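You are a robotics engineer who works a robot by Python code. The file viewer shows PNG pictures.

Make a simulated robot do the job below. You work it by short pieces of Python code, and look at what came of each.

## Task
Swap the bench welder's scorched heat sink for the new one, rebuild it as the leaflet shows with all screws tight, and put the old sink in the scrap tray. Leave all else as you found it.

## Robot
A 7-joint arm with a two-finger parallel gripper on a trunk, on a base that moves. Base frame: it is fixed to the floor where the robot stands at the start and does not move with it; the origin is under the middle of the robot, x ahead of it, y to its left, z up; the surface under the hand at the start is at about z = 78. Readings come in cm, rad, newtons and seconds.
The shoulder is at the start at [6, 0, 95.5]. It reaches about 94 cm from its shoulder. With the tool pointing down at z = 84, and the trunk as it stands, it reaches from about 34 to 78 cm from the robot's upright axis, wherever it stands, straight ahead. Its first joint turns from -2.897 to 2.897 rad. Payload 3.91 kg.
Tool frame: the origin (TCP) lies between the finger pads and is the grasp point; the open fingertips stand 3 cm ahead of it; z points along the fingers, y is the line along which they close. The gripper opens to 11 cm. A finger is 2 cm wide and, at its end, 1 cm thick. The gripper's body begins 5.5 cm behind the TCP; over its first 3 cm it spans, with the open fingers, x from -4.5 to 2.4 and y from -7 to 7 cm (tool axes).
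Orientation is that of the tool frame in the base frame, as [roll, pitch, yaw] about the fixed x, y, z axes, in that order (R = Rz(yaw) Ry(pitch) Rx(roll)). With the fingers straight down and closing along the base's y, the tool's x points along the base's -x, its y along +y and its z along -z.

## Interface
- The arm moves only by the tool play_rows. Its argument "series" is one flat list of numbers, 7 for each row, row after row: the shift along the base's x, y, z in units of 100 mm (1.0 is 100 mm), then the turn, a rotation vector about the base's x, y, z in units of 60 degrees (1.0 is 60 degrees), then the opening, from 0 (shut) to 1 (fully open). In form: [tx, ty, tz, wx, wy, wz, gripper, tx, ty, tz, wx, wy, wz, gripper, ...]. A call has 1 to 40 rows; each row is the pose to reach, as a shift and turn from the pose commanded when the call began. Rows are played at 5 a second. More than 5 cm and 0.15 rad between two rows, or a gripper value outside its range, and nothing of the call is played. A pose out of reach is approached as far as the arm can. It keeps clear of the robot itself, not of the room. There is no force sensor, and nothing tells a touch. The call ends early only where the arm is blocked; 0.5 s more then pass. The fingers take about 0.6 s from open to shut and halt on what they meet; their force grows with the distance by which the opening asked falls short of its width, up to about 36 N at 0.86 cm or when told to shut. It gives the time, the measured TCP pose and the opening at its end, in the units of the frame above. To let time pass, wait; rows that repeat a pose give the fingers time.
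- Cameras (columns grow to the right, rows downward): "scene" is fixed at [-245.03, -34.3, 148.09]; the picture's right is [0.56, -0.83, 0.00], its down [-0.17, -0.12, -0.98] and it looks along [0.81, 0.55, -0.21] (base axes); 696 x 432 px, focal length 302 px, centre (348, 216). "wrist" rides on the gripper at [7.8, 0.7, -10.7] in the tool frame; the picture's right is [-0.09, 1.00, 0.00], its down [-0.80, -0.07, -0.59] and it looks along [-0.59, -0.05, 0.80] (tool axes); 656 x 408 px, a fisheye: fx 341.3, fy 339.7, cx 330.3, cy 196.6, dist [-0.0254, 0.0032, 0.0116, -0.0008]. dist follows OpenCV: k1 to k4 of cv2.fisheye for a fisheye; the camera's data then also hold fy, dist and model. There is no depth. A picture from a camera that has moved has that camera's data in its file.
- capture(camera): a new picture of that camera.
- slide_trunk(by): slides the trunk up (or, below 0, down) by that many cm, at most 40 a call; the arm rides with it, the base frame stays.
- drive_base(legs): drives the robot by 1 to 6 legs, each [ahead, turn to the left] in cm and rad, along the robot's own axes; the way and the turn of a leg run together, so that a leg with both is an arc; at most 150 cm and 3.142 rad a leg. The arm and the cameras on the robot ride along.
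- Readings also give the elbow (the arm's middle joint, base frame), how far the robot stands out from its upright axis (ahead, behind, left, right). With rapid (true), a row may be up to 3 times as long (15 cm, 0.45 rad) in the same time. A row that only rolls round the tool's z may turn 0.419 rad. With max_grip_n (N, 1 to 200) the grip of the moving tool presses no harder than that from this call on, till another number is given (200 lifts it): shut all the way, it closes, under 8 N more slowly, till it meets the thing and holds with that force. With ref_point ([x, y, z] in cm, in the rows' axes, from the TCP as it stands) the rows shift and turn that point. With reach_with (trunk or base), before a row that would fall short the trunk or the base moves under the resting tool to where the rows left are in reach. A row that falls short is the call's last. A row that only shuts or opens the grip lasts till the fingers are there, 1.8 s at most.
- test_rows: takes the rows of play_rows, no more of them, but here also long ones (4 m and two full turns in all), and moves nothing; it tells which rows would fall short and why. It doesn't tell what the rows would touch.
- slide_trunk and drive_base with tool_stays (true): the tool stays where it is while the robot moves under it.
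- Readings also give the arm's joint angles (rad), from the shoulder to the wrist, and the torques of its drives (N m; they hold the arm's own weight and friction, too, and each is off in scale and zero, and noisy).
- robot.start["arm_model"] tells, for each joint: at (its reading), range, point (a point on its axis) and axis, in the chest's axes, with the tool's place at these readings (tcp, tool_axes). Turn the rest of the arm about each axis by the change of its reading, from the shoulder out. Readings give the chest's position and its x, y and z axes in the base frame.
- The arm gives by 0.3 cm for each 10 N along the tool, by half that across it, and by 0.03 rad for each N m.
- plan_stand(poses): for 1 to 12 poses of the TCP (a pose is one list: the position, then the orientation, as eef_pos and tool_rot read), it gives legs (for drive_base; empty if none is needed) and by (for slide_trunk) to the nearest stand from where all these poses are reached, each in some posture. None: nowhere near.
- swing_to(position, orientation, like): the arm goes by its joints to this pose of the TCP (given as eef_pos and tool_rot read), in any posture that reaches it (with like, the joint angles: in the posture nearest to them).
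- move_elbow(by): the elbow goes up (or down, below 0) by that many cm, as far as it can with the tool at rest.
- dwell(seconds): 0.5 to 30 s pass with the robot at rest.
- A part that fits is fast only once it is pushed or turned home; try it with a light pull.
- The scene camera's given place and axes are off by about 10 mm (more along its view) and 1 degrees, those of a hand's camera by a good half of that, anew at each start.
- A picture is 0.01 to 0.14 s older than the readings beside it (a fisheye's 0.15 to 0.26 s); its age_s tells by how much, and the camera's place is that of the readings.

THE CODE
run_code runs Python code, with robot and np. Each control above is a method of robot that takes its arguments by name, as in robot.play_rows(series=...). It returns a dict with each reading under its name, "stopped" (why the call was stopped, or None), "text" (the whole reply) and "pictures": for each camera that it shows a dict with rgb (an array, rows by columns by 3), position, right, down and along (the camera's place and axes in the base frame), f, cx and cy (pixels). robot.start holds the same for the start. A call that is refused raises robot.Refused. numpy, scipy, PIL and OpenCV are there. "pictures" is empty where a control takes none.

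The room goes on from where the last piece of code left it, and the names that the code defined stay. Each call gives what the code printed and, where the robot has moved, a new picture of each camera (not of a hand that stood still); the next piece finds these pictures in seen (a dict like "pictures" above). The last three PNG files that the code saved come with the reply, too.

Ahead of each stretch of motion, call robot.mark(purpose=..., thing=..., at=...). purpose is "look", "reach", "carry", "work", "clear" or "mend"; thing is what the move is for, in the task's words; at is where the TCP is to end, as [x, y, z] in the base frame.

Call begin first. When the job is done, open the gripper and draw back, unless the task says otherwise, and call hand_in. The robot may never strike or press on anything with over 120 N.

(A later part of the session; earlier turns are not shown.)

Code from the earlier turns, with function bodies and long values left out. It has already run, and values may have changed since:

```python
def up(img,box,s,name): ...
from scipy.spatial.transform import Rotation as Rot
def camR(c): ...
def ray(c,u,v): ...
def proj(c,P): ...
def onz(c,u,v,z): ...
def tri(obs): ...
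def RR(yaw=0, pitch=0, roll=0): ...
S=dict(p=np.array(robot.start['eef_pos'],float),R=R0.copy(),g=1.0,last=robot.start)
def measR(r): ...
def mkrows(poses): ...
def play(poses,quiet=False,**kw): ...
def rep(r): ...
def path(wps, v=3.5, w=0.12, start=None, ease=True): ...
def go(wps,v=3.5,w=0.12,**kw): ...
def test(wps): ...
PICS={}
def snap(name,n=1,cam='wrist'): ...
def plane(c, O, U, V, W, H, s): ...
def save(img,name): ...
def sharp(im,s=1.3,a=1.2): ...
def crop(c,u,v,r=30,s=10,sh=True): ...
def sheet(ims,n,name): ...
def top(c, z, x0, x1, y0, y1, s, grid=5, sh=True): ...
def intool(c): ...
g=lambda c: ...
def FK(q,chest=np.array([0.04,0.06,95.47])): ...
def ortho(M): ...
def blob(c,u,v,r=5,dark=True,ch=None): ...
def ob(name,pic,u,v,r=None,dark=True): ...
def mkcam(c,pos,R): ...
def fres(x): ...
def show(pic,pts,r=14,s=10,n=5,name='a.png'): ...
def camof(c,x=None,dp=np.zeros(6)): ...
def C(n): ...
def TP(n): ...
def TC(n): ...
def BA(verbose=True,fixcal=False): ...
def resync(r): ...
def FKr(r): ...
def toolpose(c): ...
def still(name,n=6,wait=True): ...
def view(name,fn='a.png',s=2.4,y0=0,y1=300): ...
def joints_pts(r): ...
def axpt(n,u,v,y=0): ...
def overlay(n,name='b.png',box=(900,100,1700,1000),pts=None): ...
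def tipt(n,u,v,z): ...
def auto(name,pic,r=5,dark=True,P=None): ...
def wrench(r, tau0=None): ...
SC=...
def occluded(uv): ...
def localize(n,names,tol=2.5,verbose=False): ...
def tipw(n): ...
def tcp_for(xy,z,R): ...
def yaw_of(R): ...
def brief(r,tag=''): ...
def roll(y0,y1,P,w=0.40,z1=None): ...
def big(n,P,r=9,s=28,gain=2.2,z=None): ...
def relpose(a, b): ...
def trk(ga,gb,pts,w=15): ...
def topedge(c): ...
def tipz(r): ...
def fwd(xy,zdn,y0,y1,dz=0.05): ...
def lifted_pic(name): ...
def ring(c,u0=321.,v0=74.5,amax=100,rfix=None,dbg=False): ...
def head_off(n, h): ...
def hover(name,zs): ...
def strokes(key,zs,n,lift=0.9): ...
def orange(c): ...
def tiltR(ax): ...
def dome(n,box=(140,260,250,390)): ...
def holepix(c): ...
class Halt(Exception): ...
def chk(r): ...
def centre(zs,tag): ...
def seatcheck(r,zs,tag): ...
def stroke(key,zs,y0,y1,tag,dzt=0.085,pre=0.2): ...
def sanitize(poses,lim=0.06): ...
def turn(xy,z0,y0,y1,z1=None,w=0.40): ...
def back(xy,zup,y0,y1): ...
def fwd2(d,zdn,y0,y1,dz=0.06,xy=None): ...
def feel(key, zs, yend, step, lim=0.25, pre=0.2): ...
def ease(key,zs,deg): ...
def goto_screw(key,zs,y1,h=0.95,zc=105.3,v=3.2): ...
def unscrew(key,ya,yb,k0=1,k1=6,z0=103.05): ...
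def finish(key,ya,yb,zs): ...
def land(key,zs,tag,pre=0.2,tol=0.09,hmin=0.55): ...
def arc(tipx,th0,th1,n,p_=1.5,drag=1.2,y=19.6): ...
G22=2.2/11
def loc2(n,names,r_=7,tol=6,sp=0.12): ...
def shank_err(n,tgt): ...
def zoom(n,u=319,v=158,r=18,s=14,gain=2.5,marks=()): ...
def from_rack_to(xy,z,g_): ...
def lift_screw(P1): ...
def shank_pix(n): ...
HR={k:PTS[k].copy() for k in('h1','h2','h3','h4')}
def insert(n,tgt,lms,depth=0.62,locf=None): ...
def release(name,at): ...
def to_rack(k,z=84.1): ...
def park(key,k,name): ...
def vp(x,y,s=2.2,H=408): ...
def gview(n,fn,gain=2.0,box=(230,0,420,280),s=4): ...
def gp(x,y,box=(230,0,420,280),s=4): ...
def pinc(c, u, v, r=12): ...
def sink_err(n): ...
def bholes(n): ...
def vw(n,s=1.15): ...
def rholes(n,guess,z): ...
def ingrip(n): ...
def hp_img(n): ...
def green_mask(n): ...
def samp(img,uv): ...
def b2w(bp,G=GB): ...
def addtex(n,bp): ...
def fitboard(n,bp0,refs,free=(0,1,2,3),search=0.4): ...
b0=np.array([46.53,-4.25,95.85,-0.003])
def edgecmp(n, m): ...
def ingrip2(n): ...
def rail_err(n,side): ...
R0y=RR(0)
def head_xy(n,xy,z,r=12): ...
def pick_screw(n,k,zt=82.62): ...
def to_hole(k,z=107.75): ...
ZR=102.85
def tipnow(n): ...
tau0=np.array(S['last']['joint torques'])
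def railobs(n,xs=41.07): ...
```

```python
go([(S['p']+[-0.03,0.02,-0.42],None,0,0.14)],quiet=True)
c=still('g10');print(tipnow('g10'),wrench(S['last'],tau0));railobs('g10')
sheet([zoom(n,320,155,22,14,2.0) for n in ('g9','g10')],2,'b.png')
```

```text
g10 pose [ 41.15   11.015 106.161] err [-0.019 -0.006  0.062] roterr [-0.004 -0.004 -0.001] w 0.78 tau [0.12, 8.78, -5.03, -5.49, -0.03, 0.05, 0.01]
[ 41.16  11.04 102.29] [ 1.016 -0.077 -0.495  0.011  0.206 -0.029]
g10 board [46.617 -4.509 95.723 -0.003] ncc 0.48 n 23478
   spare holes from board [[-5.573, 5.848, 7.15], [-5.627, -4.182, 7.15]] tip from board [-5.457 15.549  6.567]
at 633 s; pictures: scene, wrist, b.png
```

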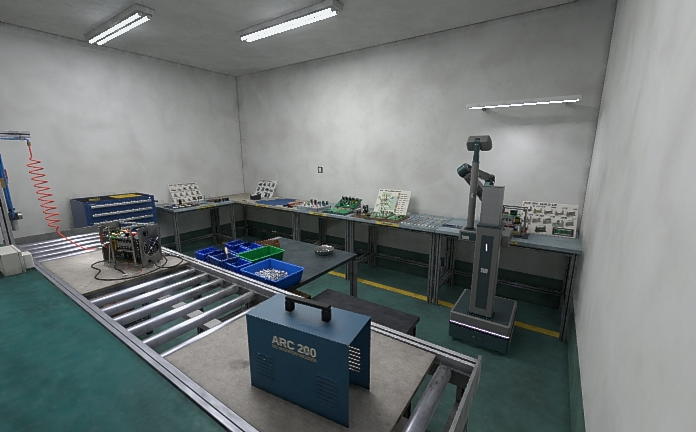

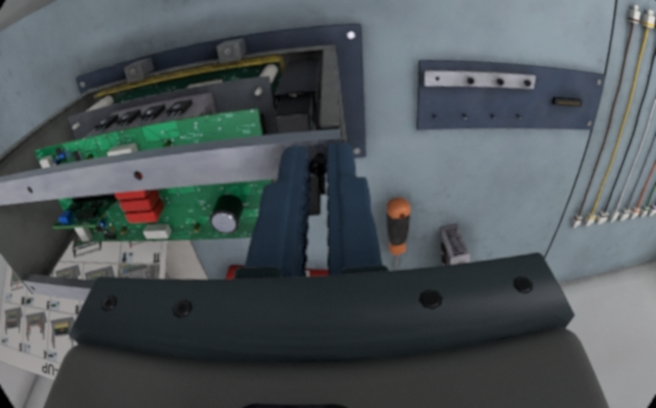

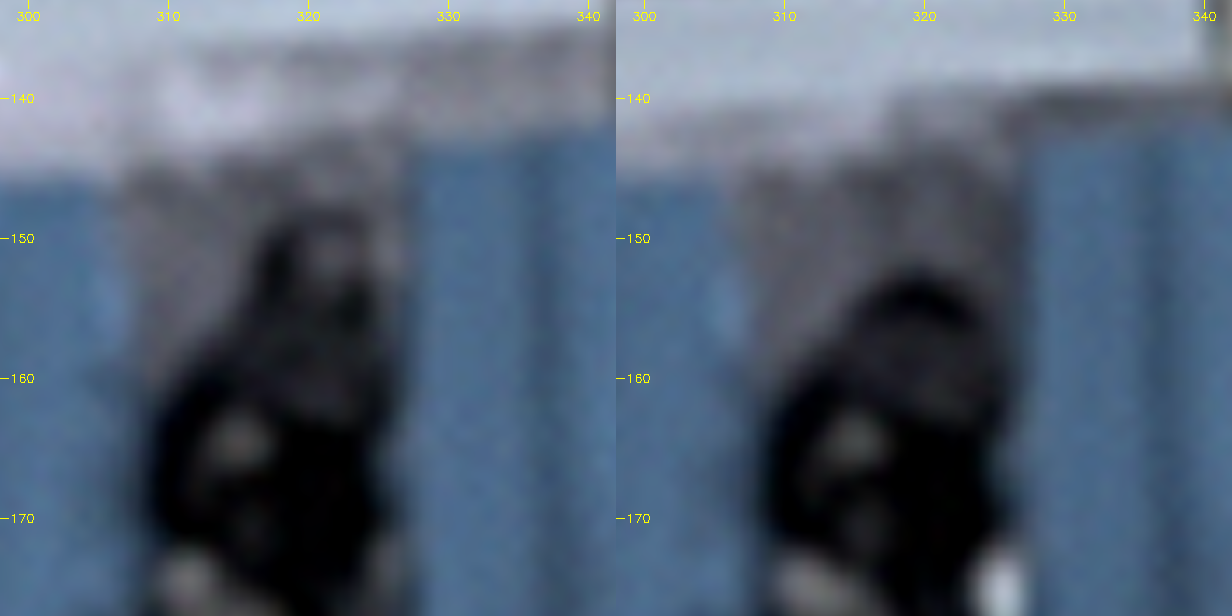

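```python
r=go([(S['p']+[0,0,-0.16],None,0,0.08)],quiet=True);print(r['eef_pos'],wrench(r,tau0))
robot.mark(purpose='clear',thing='screw',at=[41.15,11.0,107.6])
P0=S['p']+[0,0,0.06]
play([(P0,R0y,0),(P0,R0y,G22)]+path([(P0+[0,0,1.5],None,G22,0.8)],start=(P0,R0y,G22)),quiet=True)
c=still('g11')
sheet([zoom(n,320,150,22,14,2.0,[np.r_[SC['NL'],103.42]]) for n in ('g11','p3')],2,'b.png')
print(head_xy('g11',SC['NL'],103.42),head_xy('p3',SC['NL'],103.42))
```

```text
[41.16, 11.0, 106.0] [ 3.074 -0.506 -6.264  0.235  0.459  0.041]
g11 pose [ 41.036  10.99  107.386] err [-0.133 -0.032 -0.113] roterr [-0.005 -0.006 -0.001] w 2.19 tau [0.16, 8.64, -4.87, -5.5, -0.03, 0.04, -0.03]
(array([ 40.973,  10.911, 103.42 ]), (np.float64(317.65), np.float64(150.71))) (array([ 40.997,  11.003, 103.42 ]), (np.float64(320.86), np.float64(151.97)))
at 636 s; pictures: scene, wrist, b.png
```

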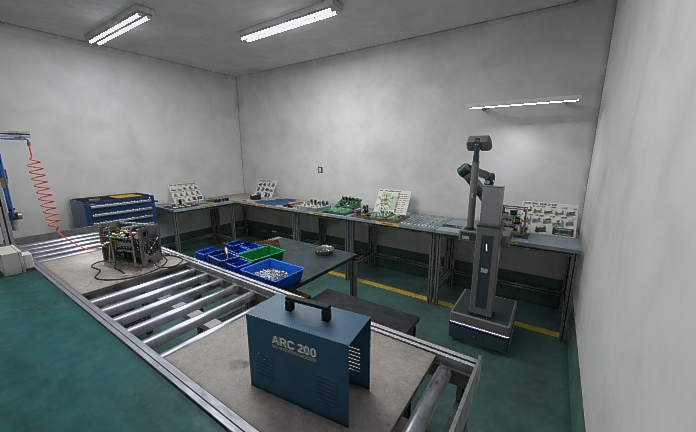

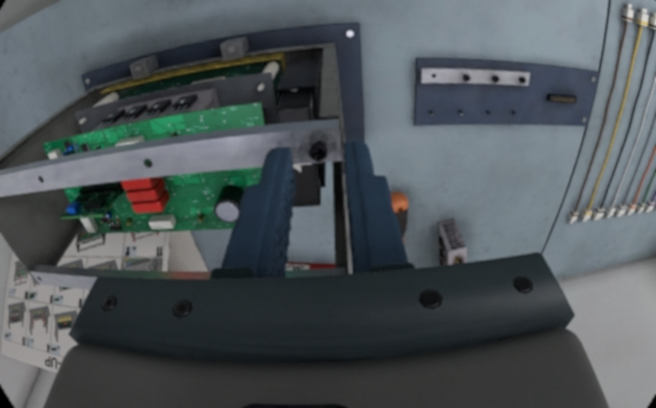

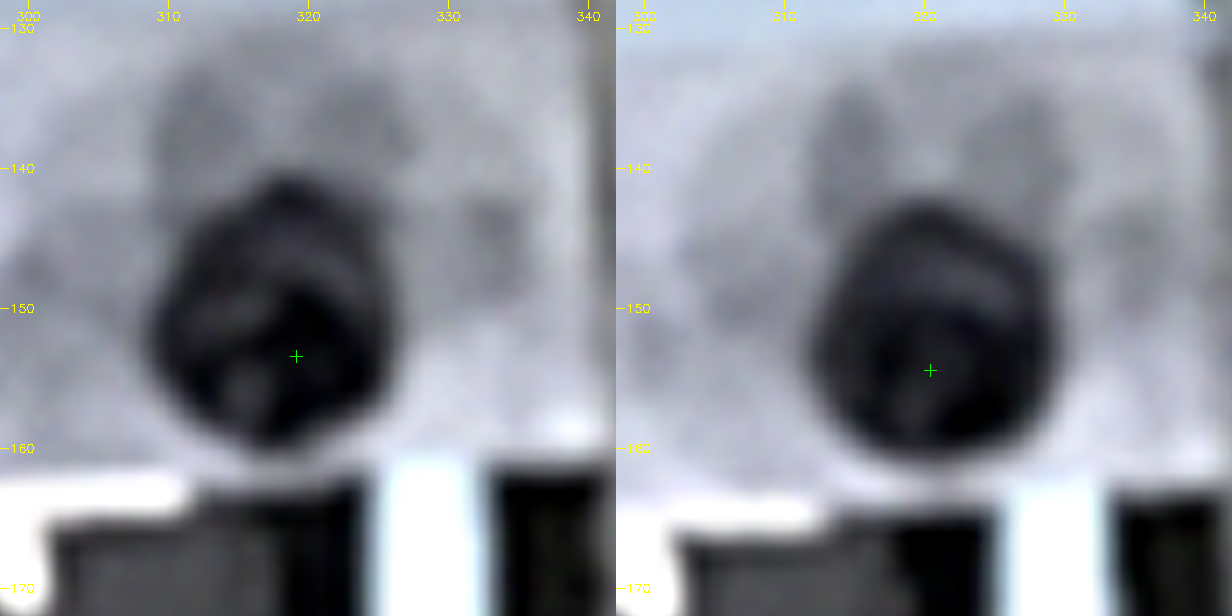

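```python
def to_rack2(k,z=84.2):
    h=HR[k];P=S['p'];wps=[]
    robot.mark(purpose='reach',thing='screw',at=[h[0],h[1],82.62])
    if P[1]<0: wps.append(([P[0]+(h[0]-P[0])*0.1,P[1]+3,109.0],R0y,G22,2.5))
    wps+=[([P[0]+(h[0]-P[0])*0.5,17,108.8],R0y,G22,3.6),([h[0],max(h[1]-3,22.5),104],R0y,G22,3.4),([h[0]+0.03,h[1]+0.05,87],R0y,G22,3.5),([h[0]+0.03,h[1]+0.05,z],R0y,G22,1.4)]
    return go(wps,quiet=True)
def fetch(n,hk,k):
    to_rack2(hk);still(n+'a');P1=pick_screw(n+'a',hk)
    robot.mark(purpose='carry',thing='screw',at=[SC[k][0],SC[k][1],106.1])
    lift_screw(P1);still(n+'b',wait=False)
    to_hole(k);still(n+'c')
    sheet([zoom(n+'b',319,152,22,12,2.5)]+[zoom(n+'c',319,152,22,12,g_,[np.r_[SC[k],102.85]]) for g_ in (1.2,2.5)],3,'b.png')
fetch('h','h2','NR')
print(S['last']['joint angles'],S['last']['elbow'])
```

```text
ha pose [44.727 27.814 84.35 ] err [-0.026  0.03   0.15 ] roterr [-0.005 -0.004 -0.001] w 2.19 tau [0.25, 16.93, -7.34, -1.95, -0.02, 0.02, -0.02]
  head [44.786 27.731 79.9  ] d [ 0.039 -0.062]
hap pose [44.832 27.616 82.705] err [ 0.052 -0.125  0.085] roterr [-0.005 -0.003 -0.002] w 0.78 tau [0.11, 17.25, -7.26, -1.65, 0.08, 0.0, 0.01]
  lifted w 0.78 [44.93, 27.58, 84.57]
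hb pose [44.88  27.573 84.504] err [ 0.099 -0.167 -0.116] roterr [-0.006 -0.004 -0.002] w 0.78 tau [-0.12, 16.63, -7.6, -2.45, -0.04, 0.15, 0.02]
hc pose [ 40.833 -18.54  107.77 ] err [-0.177 -0.13   0.02 ] roterr [-0.002 -0.005 -0.001] w 0.78 tau [0.09, -0.59, -0.79, -6.57, 0.01, 0.09, -0.01]
[1.892, -0.168, 1.204, 2.183, 0.185, 1.021, -0.787] [17.69, 3.57, 143.19]
at 650 s; pictures: scene, wrist, b.png
```

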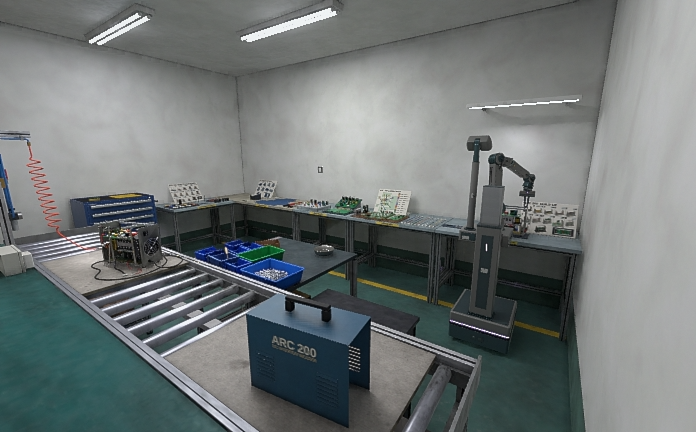

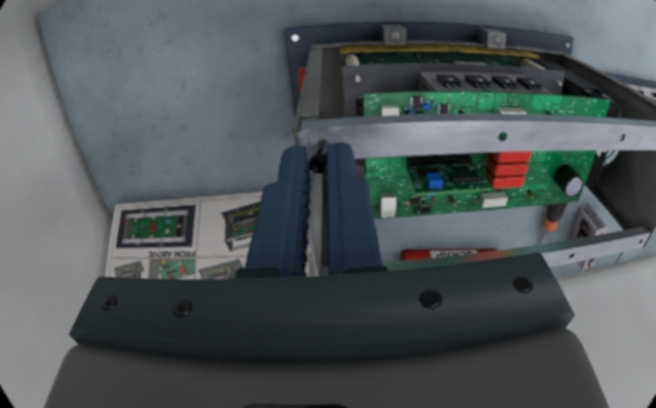

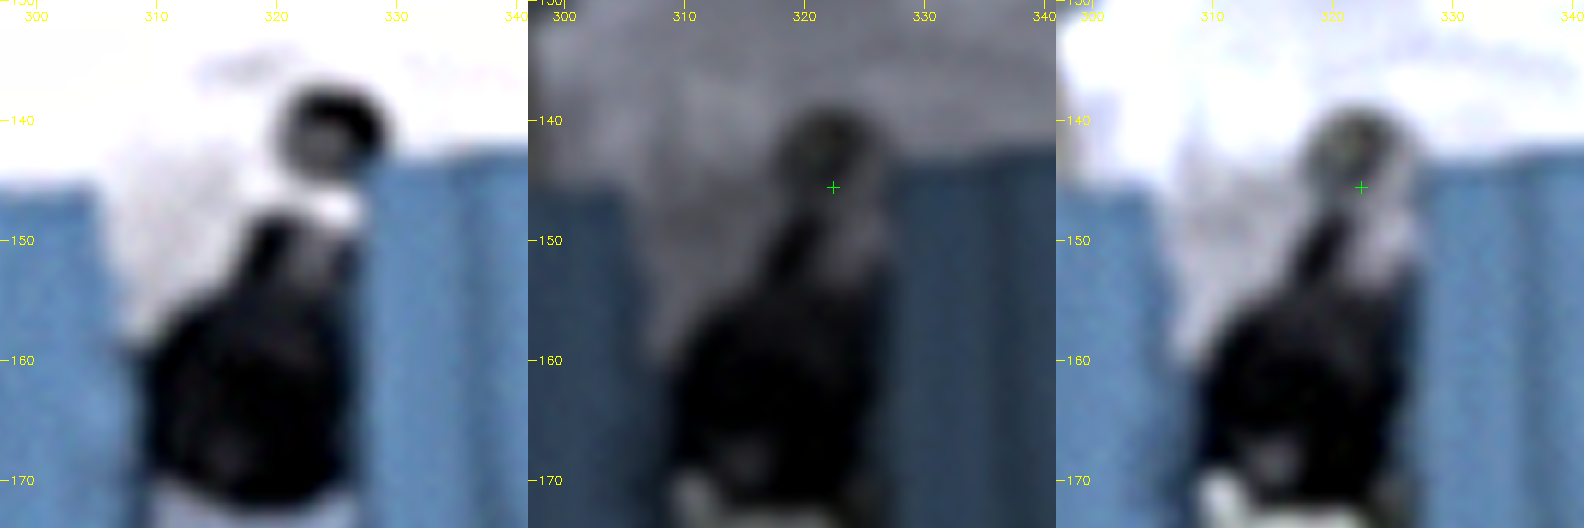

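```python
SH=tipt('hb',321.9,151.3,3.85);HD=tipt('hb',317.8,163.6,2.8);print(SH,HD,(SH-HD)[:2]/1.05)
Hh=onz(C('hc'),322.3,143.4,ZR);E=tipnow('hc');print(Hh,E)
Rt=Rot.from_rotvec([-0.06,0,0]).as_matrix()@R0y
d=Hh-E
Pn=S['p']+S['R']@SH+np.r_[0.75*d[:2],d[2]+0.3]-Rt@SH
go([(Pn,Rt,0,0.25)],w=0.02,quiet=True)
c=still('hd');print(tipnow('hd'))
def near_edge(n,u0=320,vr=(128,146)):
    g=PICS[n]['rgb'].astype(float).mean(2);return g[vr[0]:vr[1],u0-8:u0+8].mean(1).round().tolist()
sheet([zoom('hd',320,152,20,14,g_,[Hh]) for g_ in (1.5,2.8)],2,'b.png')
for n in ['hc','hd']: railobs(n)
```

```text
[0.098 0.146 3.85 ] [ 0.054 -0.034  2.8  ] [0.042 0.171]
[ 40.885 -18.405 102.85 ] [ 40.755 -18.403 103.919]
hd pose [ 40.964 -18.39  107.089] err [-0.143 -0.209  0.106] roterr [ 0.001 -0.002 -0.   ] w 0.78 tau [-0.1, 0.37, -1.29, -6.43, -0.05, 0.02, 0.0]
[ 40.874 -18.473 103.237]
hc board [46.555 -4.442 95.812 -0.003] ncc 0.44 n 25235
   spare holes from board [[-5.594, 5.779, 7.15], [-5.642, -4.278, 7.15]] tip from board [ -5.8   -13.961   8.106]
hd board [46.503 -4.387 95.814 -0.003] ncc 0.43 n 25003
   spare holes from board [[-5.601, 5.751, 7.15], [-5.635, -4.261, 7.15]] tip from board [ -5.629 -14.086   7.423]
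at 652 s; pictures: scene, wrist, b.png
```

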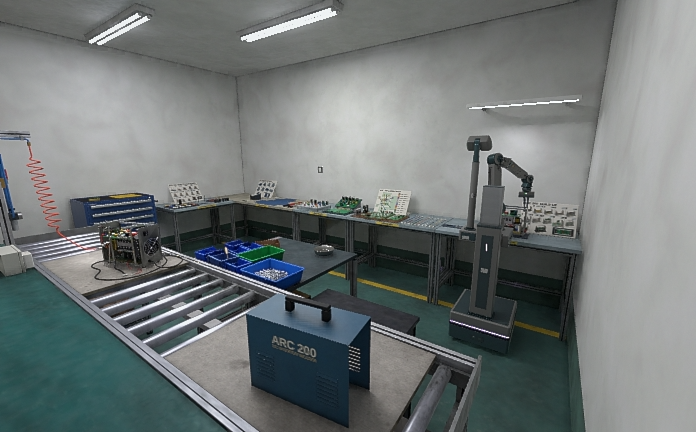

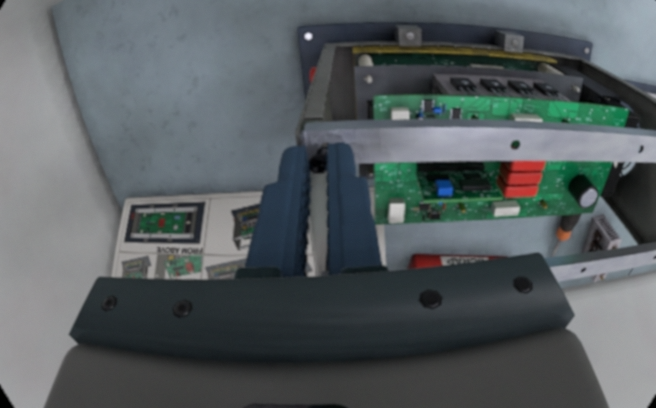

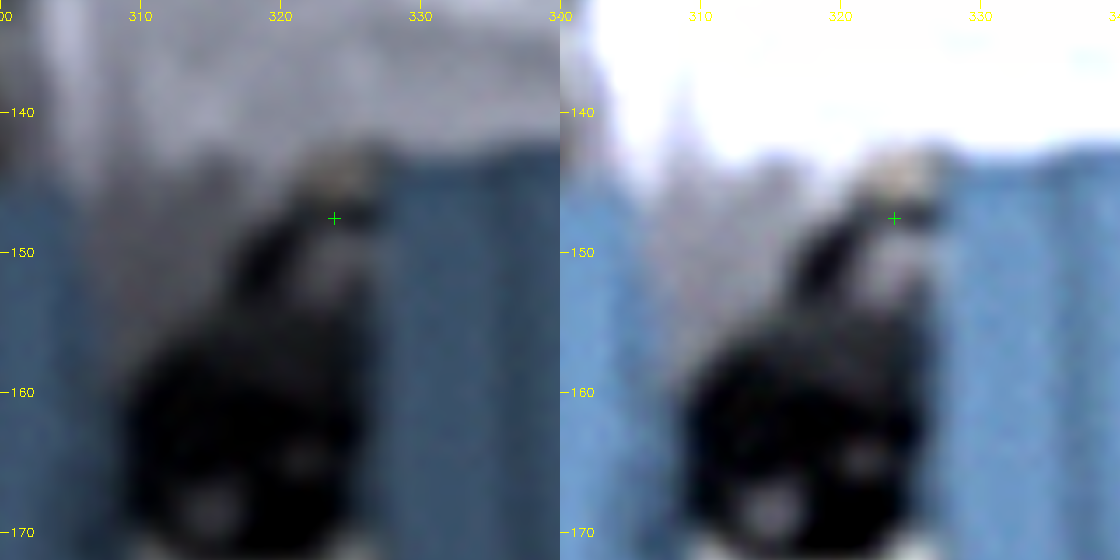

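```python
Rt2=Rot.from_rotvec([-0.10,0,0]).as_matrix()@R0y
Pn=S['p']+S['R']@SH+np.array([-0.01,0.06,-0.22])-Rt2@SH
go([(Pn,Rt2,0,0.12)],w=0.02,quiet=True)
c=still('he');print(tipnow('he'));railobs('he');tau0=np.array(S['last']['joint torques'])
sheet([zoom('he',320,152,20,14,g_,[Hh]) for g_ in (1.5,2.8)],2,'b.png')
```

```text
he pose [ 40.929 -18.24  106.746] err [-0.169 -0.273 -0.01 ] roterr [-0.002 -0.006  0.   ] w 0.78 tau [0.0, 0.86, -1.71, -6.39, -0.11, -0.04, 0.01]
[ 40.854 -18.488 102.901]
he board [46.525 -4.46  95.791 -0.003] ncc 0.42 n 25189
Traceback (most recent call last):
  File "code160", line 5, in <module>
    c=still('he');print(tipnow('he'));railobs('he');tau0=np.array(S['last']['joint torques'])
                                      ~~~~~~~^^^^^^
  File "code152", line 5, in railobs
    uv=proj(C(n),[xs,y,ZR]);o=blob(PICS[n],*uv,7,True);out.append(onz(C(n),*o,b[2]+7.15)-b[:3])
                              ~~~~^^^^^^^^^^^^^^^^^^^^
  File "code11", line 24, in blob
    bg=np.median(W[ring]); D=(bg-W) if dark else (W-bg); D=D*(d<=r); w=np.clip(D-0.3*D.max(),0,None); w=np.minimum(w,0.4*D.max())
                 ~^^^^^^
IndexError: boolean index did not match indexed array along axis 1; size of axis is 13 but size of corresponding boolean axis is 15
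at 653 s; pictures: scene, wrist
```

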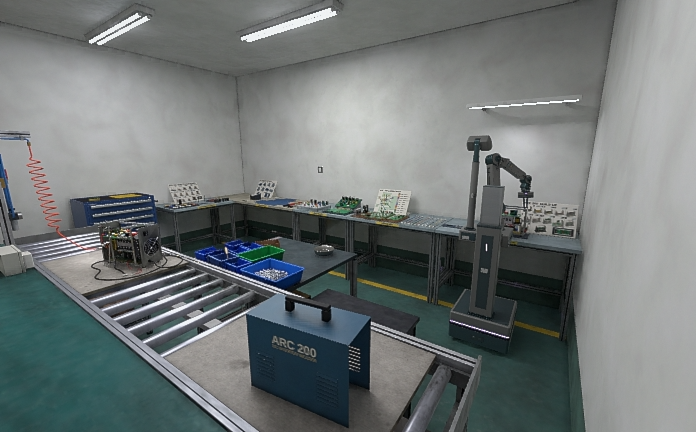

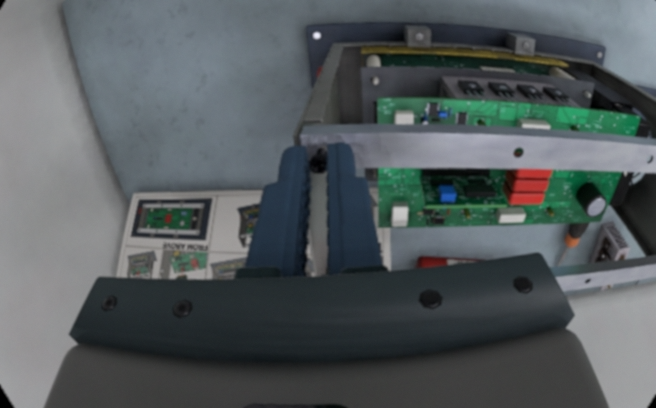

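```python
def tipb(n):
    b=fitboard(n,b0+[0.05,-0.15,-0.1,0],['c2','c1','b5','b2'],free=(0,1,2));t=tipnow(n)-b[:3];print('   tip from board',t);return t
tau0=np.array(S['last']['joint torques'])
go([(S['p']+[0.0,0.04,-0.3],None,0,0.1)],quiet=True)
c=still('hf');print(tipnow('hf'),wrench(S['last'],tau0));tipb('hf')
sheet([zoom(n,320,152,20,14,2.0,[Hh]) for n in ('he','hf')],2,'b.png')
```

```text
hf pose [ 41.034 -18.139 106.432] err [-0.064 -0.213 -0.025] roterr [-0.003 -0.005  0.   ] w 0.78 tau [0.14, 0.67, -1.57, -6.49, -0.03, -0.08, -0.07]
[ 40.956 -18.388 102.586] [-0.107  0.07   0.183  0.071 -0.145  0.094]
hf board [46.575 -4.443 95.757 -0.003] ncc 0.40 n 24952
   tip from board [ -5.619 -13.945   6.829]
at 655 s; pictures: scene, wrist, b.png
```

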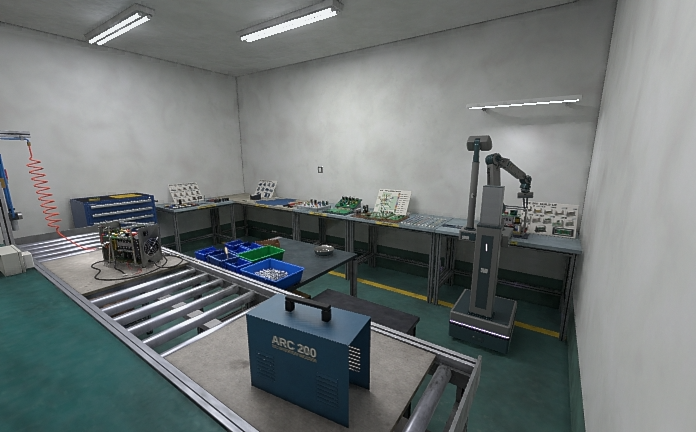

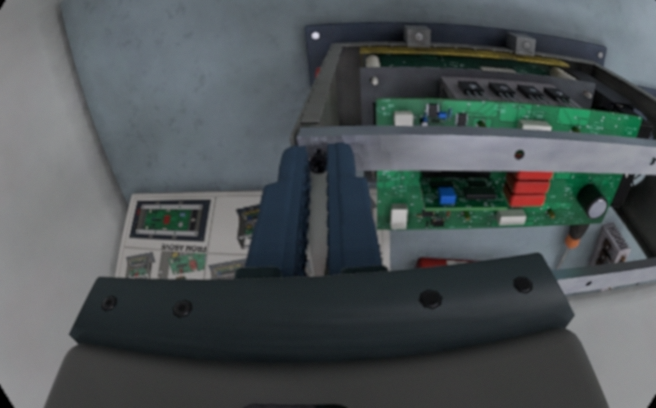

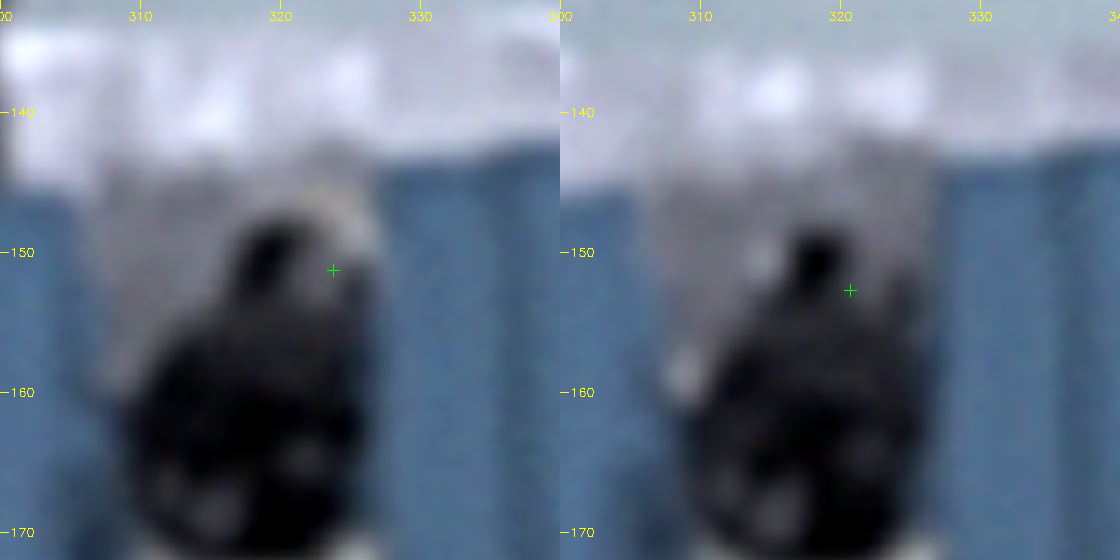

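```python
go([(S['p']+[-0.02,-0.01,-0.4],None,0,0.13)],quiet=True)
c=still('hg');w_=wrench(S['last'],tau0);print(tipnow('hg'),w_);t=tipb('hg')
def let_go(n,k):
    robot.mark(purpose='clear',thing='screw',at=[SC[k][0],SC[k][1],107.6])
    P0=S['p']+[0,0,0.08];Rc=S['R'].copy()
    play([(P0,Rc,0),(P0,Rc,G22)]+path([(np.r_[SC[k],P0[2]+1.5],R0y,G22,0.8)],start=(P0,Rc,G22)),quiet=True)
    still(n);print(head_xy(n,SC[k],103.42))
if t[2]<6.68:
    let_go('hh','NR')
    sheet([zoom('hg',320,152,22,12,2.0)]+[zoom(n,320,150,22,12,2.0,[np.r_[SC['NR'],103.42]]) for n in ('hh','pNR')],3,'b.png');print(head_xy('pNR',SC['NR'],103.42))
```

```text
hg pose [ 40.976 -18.169 106.161] err [-0.102 -0.232  0.105] roterr [-0.005 -0.005 -0.001] w 0.78 tau [-0.59, 0.66, -0.23, -5.24, 0.37, 0.33, 0.05]
[ 40.898 -18.426 102.317] [ 2.376  2.268 -3.762  0.115  0.36  -0.081]
hg board [46.521 -4.416 95.769 -0.003] ncc 0.39 n 24713
   tip from board [ -5.623 -14.01    6.548]
hh pose [ 40.901 -18.509 107.652] err [-0.109 -0.099  0.016] roterr [-0.001  0.001 -0.001] w 2.18 tau [0.0, -0.85, -0.98, -6.5, 0.02, 0.06, -0.01]
(array([ 40.882, -18.478, 103.42 ]), (np.float64(319.8), np.float64(149.27)))
(array([ 40.754, -18.418, 103.42 ]), (np.float64(317.09), np.float64(144.7)))
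at 659 s; pictures: scene, wrist, b.png
```

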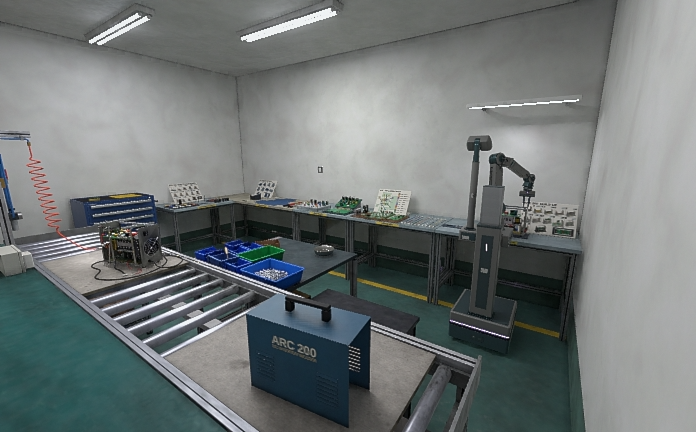

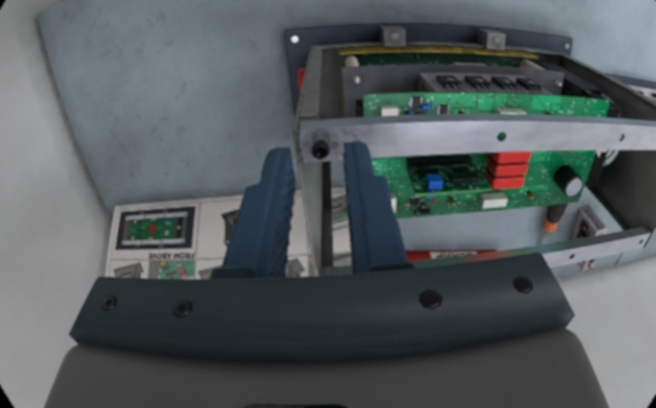

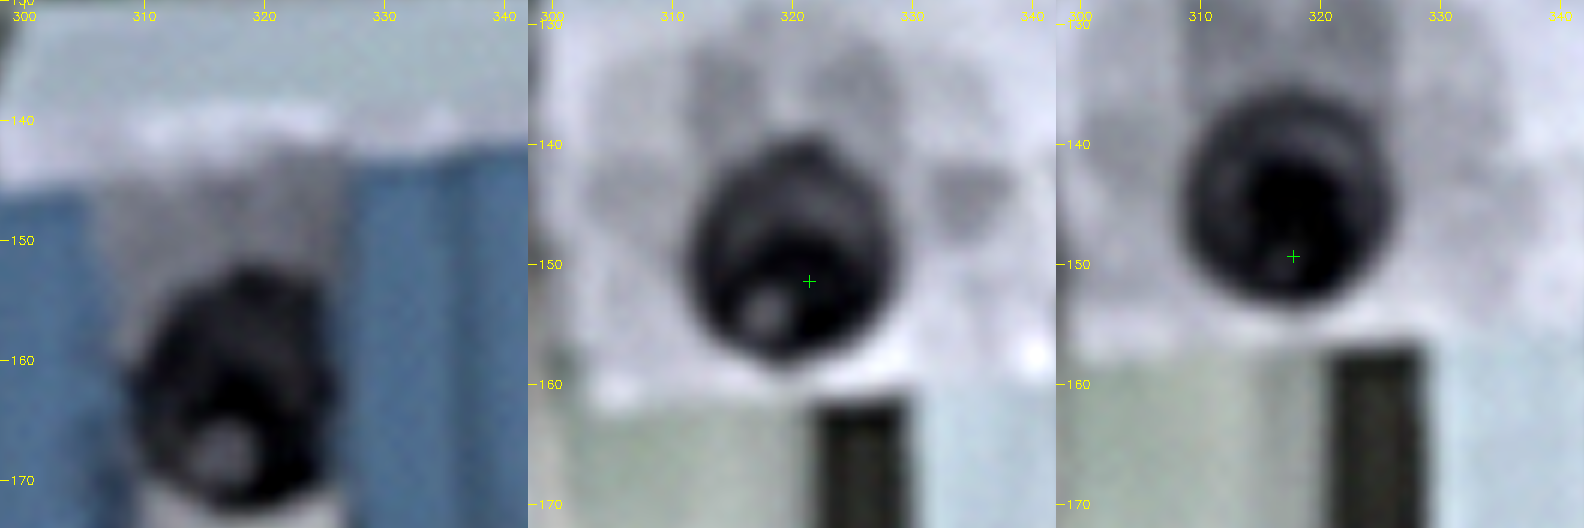

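```python
def pick_screw(n,k,zt=82.62):
    xy,o=head_xy(n,HR[k][:2],79.9);P,R=TP(n);d=xy[:2]-(P+R@[0,0,P[2]-79.9])[:2];print('  head',xy,'d',d)
    if np.linalg.norm(d)>0.6: raise Halt('head far off')
    P1=S['p']+np.r_[0.5*d,0];P1[2]=zt
    play(path([(P1,None,G22,0.6)]),quiet=True)
    still(n+'q');xy,o=head_xy(n+'q',HR[k][:2],79.9);P,R=TP(n+'q');d=xy[:2]-(P+R@[0,0,P[2]-79.9])[:2];print('  head',xy,'d',d)
    if abs(d[1])>0.05:
        P1=P1+np.r_[0.4*d[0],0.6*d[1],0];play([(P1,S['R'],0.16)],quiet=True)
    r=play([(P1,S['R'],0)],max_grip_n=10,quiet=True)
    c=still(n+'p')
    if not 0.7<c['w']<1.0: raise Halt('pinch')
    return P1
fetch('i','h3','FR')
```

```text
ia pose [44.544 31.606 84.089] err [-0.246 -0.166 -0.111] roterr [-0.001 -0.005 -0.   ] w 2.18 tau [-0.01, 18.32, -8.01, -1.77, -0.06, 0.11, 0.02]
  head [44.79  31.704 79.9  ] d [0.225 0.103]
iaq pose [44.79  31.693 82.653] err [-0.112 -0.131  0.033] roterr [-0.001 -0.004 -0.002] w 2.18 tau [0.06, 18.19, -8.16, -1.64, 0.0, 0.07, 0.0]
  head [44.867 31.697 79.9  ] d [0.066 0.008]
iap pose [44.854 31.733 82.708] err [-0.048 -0.09   0.088] roterr [-0.002 -0.005 -0.002] w 0.82 tau [0.0, 17.88, -8.06, -1.73, 0.03, -0.02, 0.0]
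  lifted w 0.82 [44.81, 31.84, 84.7]
ib pose [44.83  31.782 84.696] err [-0.072 -0.042  0.076] roterr [-0.001 -0.005 -0.001] w 0.82 tau [0.07, 17.38, -7.92, -2.1, -0.06, 0.14, 0.05]
ic pose [ 51.894 -18.563 107.802] err [-0.126 -0.093  0.052] roterr [-0.001 -0.005 -0.   ] w 0.82 tau [0.19, 11.8, -4.54, -5.77, -0.03, 0.04, 0.01]
at 675 s; pictures: scene, wrist, b.png
```

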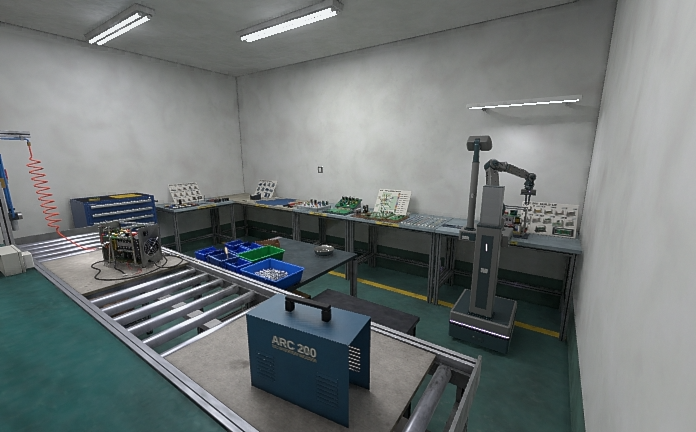

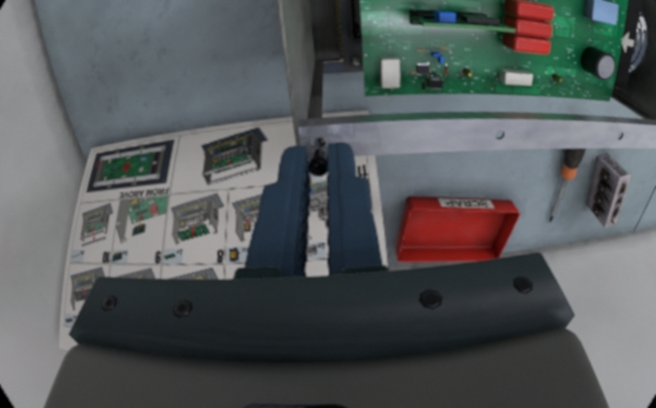

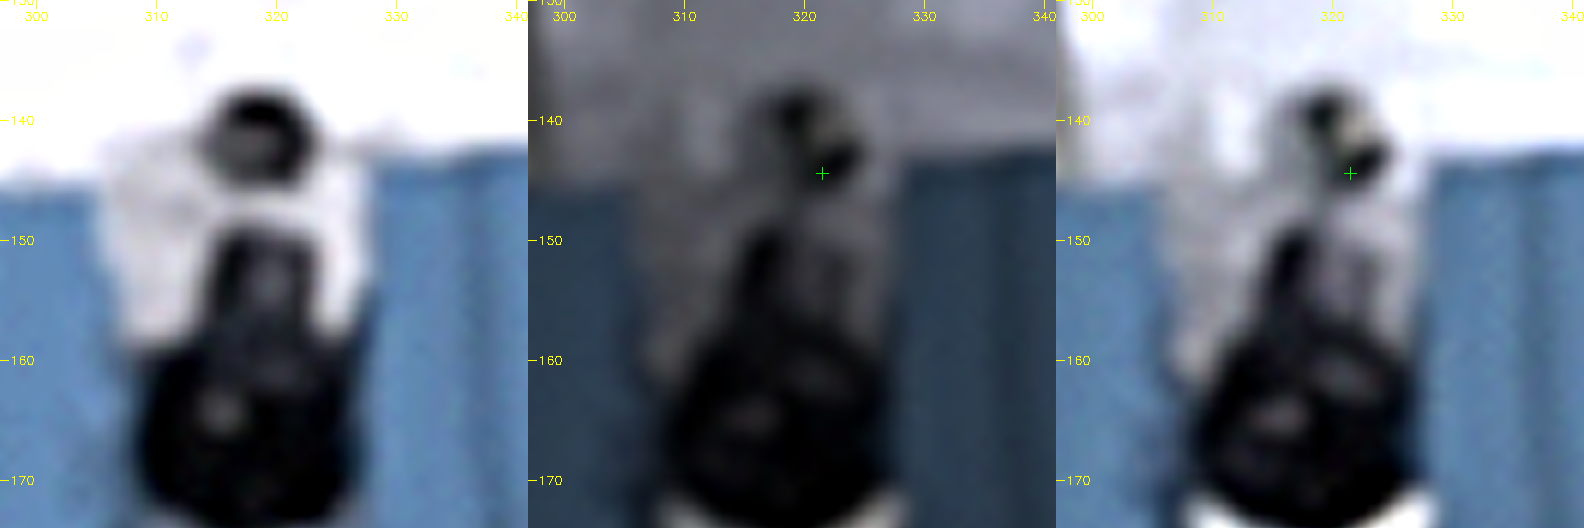

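```python
SH=tipt('ib',319.0,152.7,3.85);print(SH)
t=tipb('ic');bb=tipnow('ic')-t
Hh=onz(C('ic'),319.6,141.7,bb[2]+7.15);TG=Hh-bb+[0,0.06,0];print(Hh,TG)
def approach(n,t,TG,h=0.12,gain=0.7):
    d=TG-t;go([(S['p']+np.r_[gain*d[:2],d[2]+h],None,0,0.25)],quiet=True);still(n);t=tipb(n);print('   to go',TG-t);return t
t=approach('id',t,TG,0.2)
sheet([zoom('id',320,152,20,14,g_,[TG+tipnow('id')-t]) for g_ in (1.5,2.8)],2,'b.png')
```

```text
[0.035 0.003 3.85 ]
ic board [46.519 -4.356 95.768 -0.003] ncc 0.71 n 27478
   tip from board [  5.359 -14.21    8.185]
[ 51.82  -18.547 102.918] [  5.301 -14.131   7.15 ]
id pose [ 51.776 -18.447 106.913] err [-0.203 -0.033 -0.002] roterr [-0.002 -0.005 -0.001] w 0.82 tau [0.09, 11.53, -4.8, -5.8, -0.01, 0.06, -0.01]
id board [46.478 -4.334 95.749 -0.003] ncc 0.73 n 27714
   tip from board [  5.281 -14.118   7.314]
   to go [ 0.02  -0.013 -0.164]
at 676 s; pictures: scene, wrist, b.png
```

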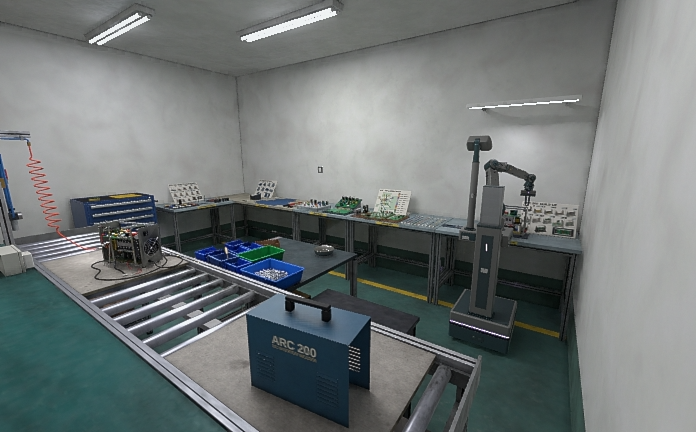

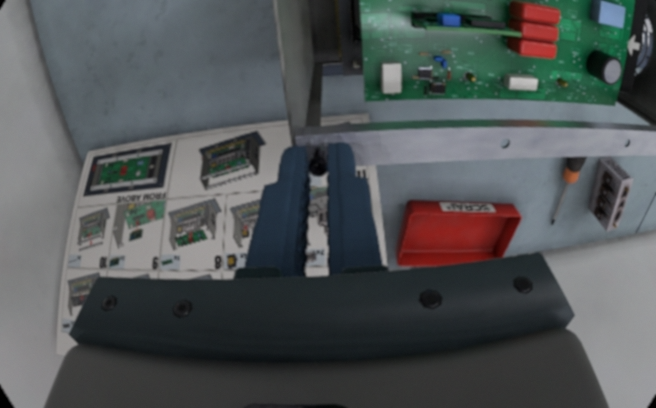

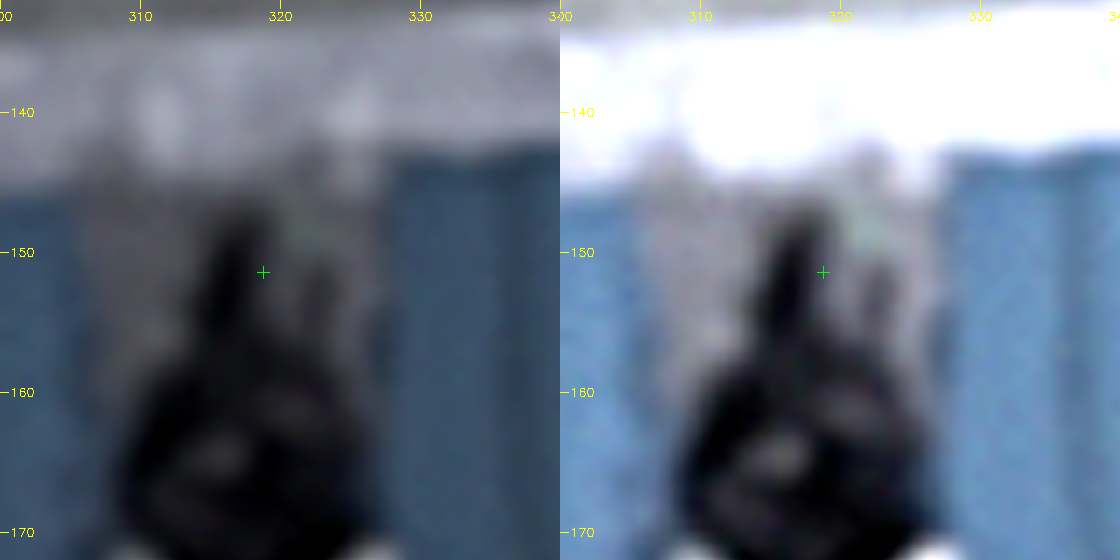

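```python
def sink_in(n,k,t,dxy):
    tau0=np.array(S['last']['joint torques'])
    go([(S['p']+np.r_[dxy,6.83-t[2]],None,0,0.13)],quiet=True)
    still(n+'e');w_=wrench(S['last'],tau0);t=tipb(n+'e');print(w_)
    if t[2]>6.93 or w_[2]<-3: 
        sheet([zoom(n+'e',320,152,22,12,2.0)],1,'b.png');print('RESTS ON RIM?');return tau0
    go([(S['p']+[0,0,6.44-t[2]],None,0,0.13)],quiet=True)
    still(n+'f');w_=wrench(S['last'],tau0);t=tipb(n+'f');print(w_)
    if t[2]<6.68:
        let_go(n+'g',k);sheet([zoom(n+'f',320,152,22,12,2.0),zoom(n+'g',320,150,22,12,2.0,[np.r_[SC[k],103.42]])],2,'b.png')
    return tau0
tau0=sink_in('i','FR',t,[0.035,0.0])
```

```text
ie pose [ 51.921 -18.517 106.404] err [-0.093 -0.102 -0.027] roterr [-0.002 -0.005 -0.001] w 0.82 tau [0.11, 11.67, -5.02, -5.71, -0.15, 0.03, 0.0]
ie board [46.512 -4.371 95.77  -0.003] ncc 0.73 n 27755
   tip from board [  5.395 -14.15    6.784]
[-1.107  0.516  0.474 -0.212 -0.111 -0.011]
if pose [ 51.943 -18.504 106.091] err [-0.071 -0.09   0.004] roterr [-0.002 -0.005 -0.002] w 0.82 tau [0.13, 11.43, -4.68, -5.86, -0.03, 0.21, 0.03]
if board [46.525 -4.437 95.764 -0.003] ncc 0.73 n 27881
   tip from board [  5.404 -14.073   6.477]
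[ 0.871 -0.393  0.158  0.187  0.291 -0.04 ]
ig pose [ 51.974 -18.515 107.648] err [-0.046 -0.045 -0.02 ] roterr [-0.001 -0.005 -0.001] w 2.22 tau [0.31, 11.33, -4.73, -5.91, 0.03, 0.06, 0.02]
(array([ 51.844, -18.464, 103.42 ]), (np.float64(320.02), np.float64(146.77)))
at 681 s; pictures: scene, wrist, b.png
```

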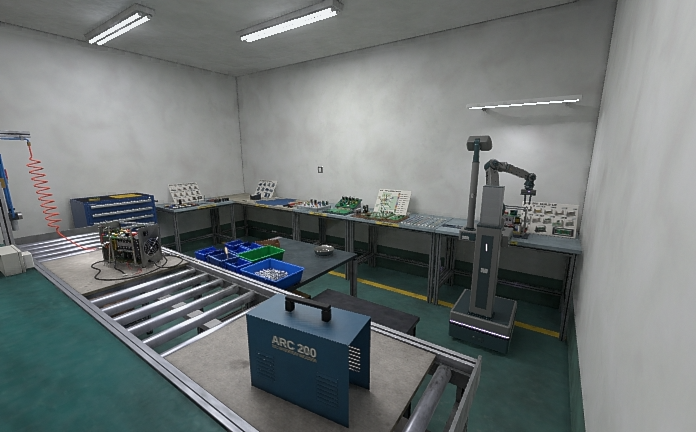

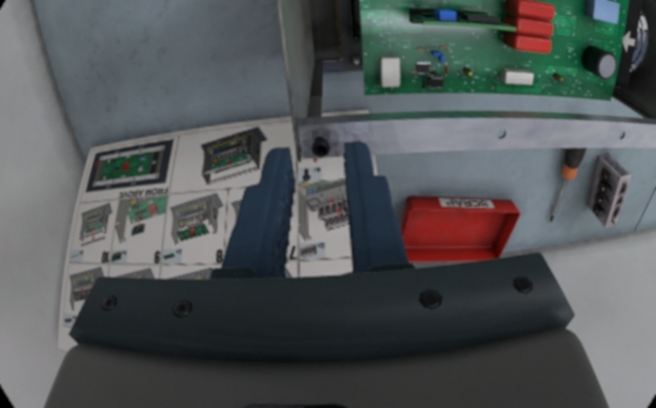

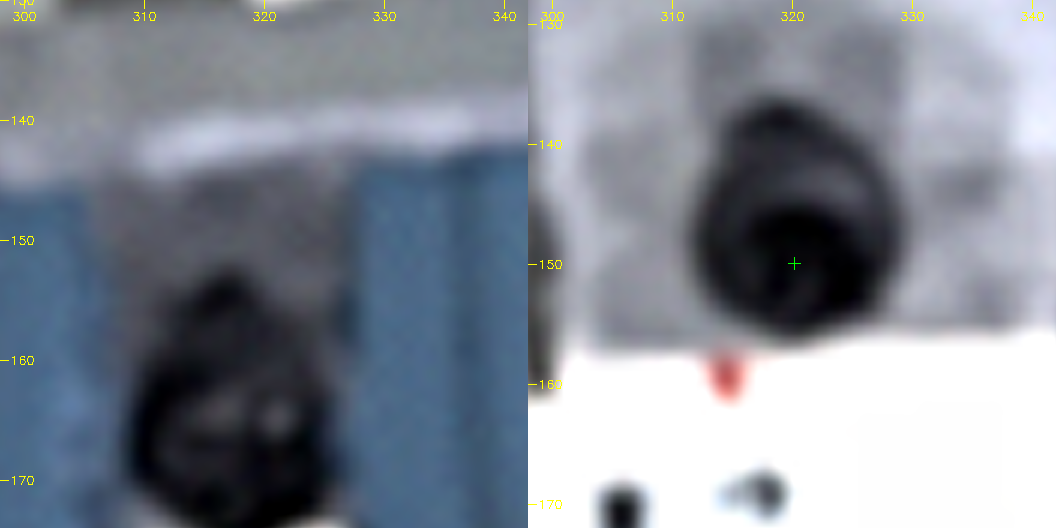

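```python
fetch('j','h4','FL')
```

```text
ja pose [44.716 35.618 84.056] err [-0.09  -0.159 -0.144] roterr [-0.002 -0.005 -0.002] w 2.22 tau [0.05, 18.26, -8.15, -2.02, -0.01, 0.02, 0.0]
  head [44.817 35.755 79.9  ] d [0.081 0.145]
jaq pose [44.805 35.713 82.598] err [-0.041 -0.137 -0.022] roterr [-0.002 -0.005 -0.001] w 2.22 tau [-0.05, 18.74, -8.25, -1.56, -0.02, 0.04, 0.02]
  head [44.879 35.769 79.9  ] d [0.061 0.062]
jap pose [44.801 35.803 82.603] err [-0.069 -0.083 -0.017] roterr [-0.003 -0.005 -0.001] w 0.8 tau [0.06, 18.97, -7.85, -1.6, -0.03, 0.09, 0.0]
  lifted w 0.8 [44.78, 35.78, 84.53]
jb pose [44.821 35.79  84.503] err [-0.049 -0.097 -0.117] roterr [-0.004 -0.005 -0.001] w 0.8 tau [-0.03, 18.56, -8.33, -2.41, -0.09, 0.1, 0.05]
jc pose [ 51.868  10.76  107.67 ] err [-0.262 -0.18  -0.08 ] roterr [-0.003 -0.005 -0.001] w 0.8 tau [-0.04, 11.8, -6.27, -5.54, -0.03, 0.03, 0.01]
at 696 s; pictures: scene, wrist, b.png
```

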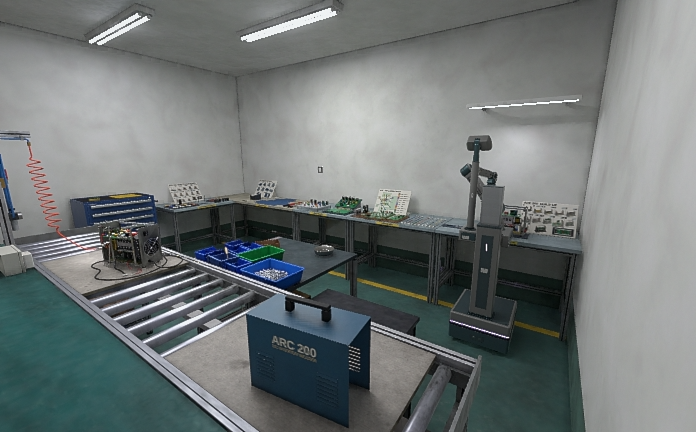

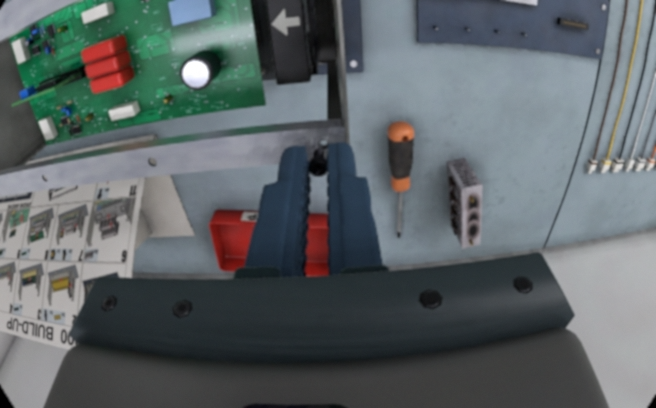

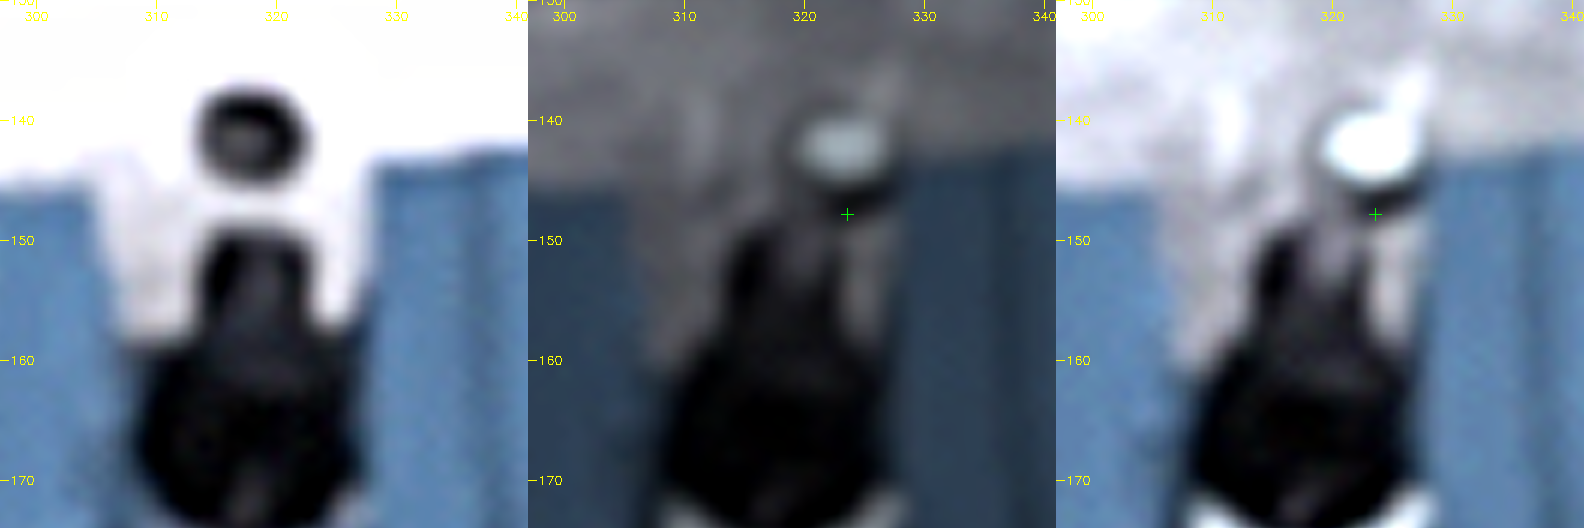

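```python
SH=tipt('jb',318.3,152.7,3.75);print(SH)
t=tipb('jc');bb=tipnow('jc')-t
Hh=onz(C('jc'),322.8,143.6,bb[2]+7.15);TG=Hh-bb+[0.06,0.02,0];print(Hh,TG)
t=approach('jd',t,TG,0.2)
sheet([zoom('jd',320,152,20,14,g_,[TG+tipnow('jd')-t]) for g_ in (1.5,2.8)],2,'b.png')
```

```text
[ 0.092 -0.023  3.75 ]
jc board [46.512 -4.45  95.574 -0.003] ncc 0.61 n 33069
   tip from board [ 5.283 15.175  8.345]
[ 51.947  10.912 102.724] [ 5.495 15.383  7.15 ]
jd pose [ 52.195  10.962 106.75 ] err [-0.084 -0.124 -0.005] roterr [-0.003 -0.005 -0.001] w 0.8 tau [-0.01, 12.35, -6.35, -5.17, -0.02, 0.04, 0.01]
jd board [46.58  -4.439 95.659 -0.003] ncc 0.63 n 33484
   tip from board [ 5.542 15.365  7.341]
   to go [-0.047  0.018 -0.191]
at 698 s; pictures: scene, wrist, b.png
```

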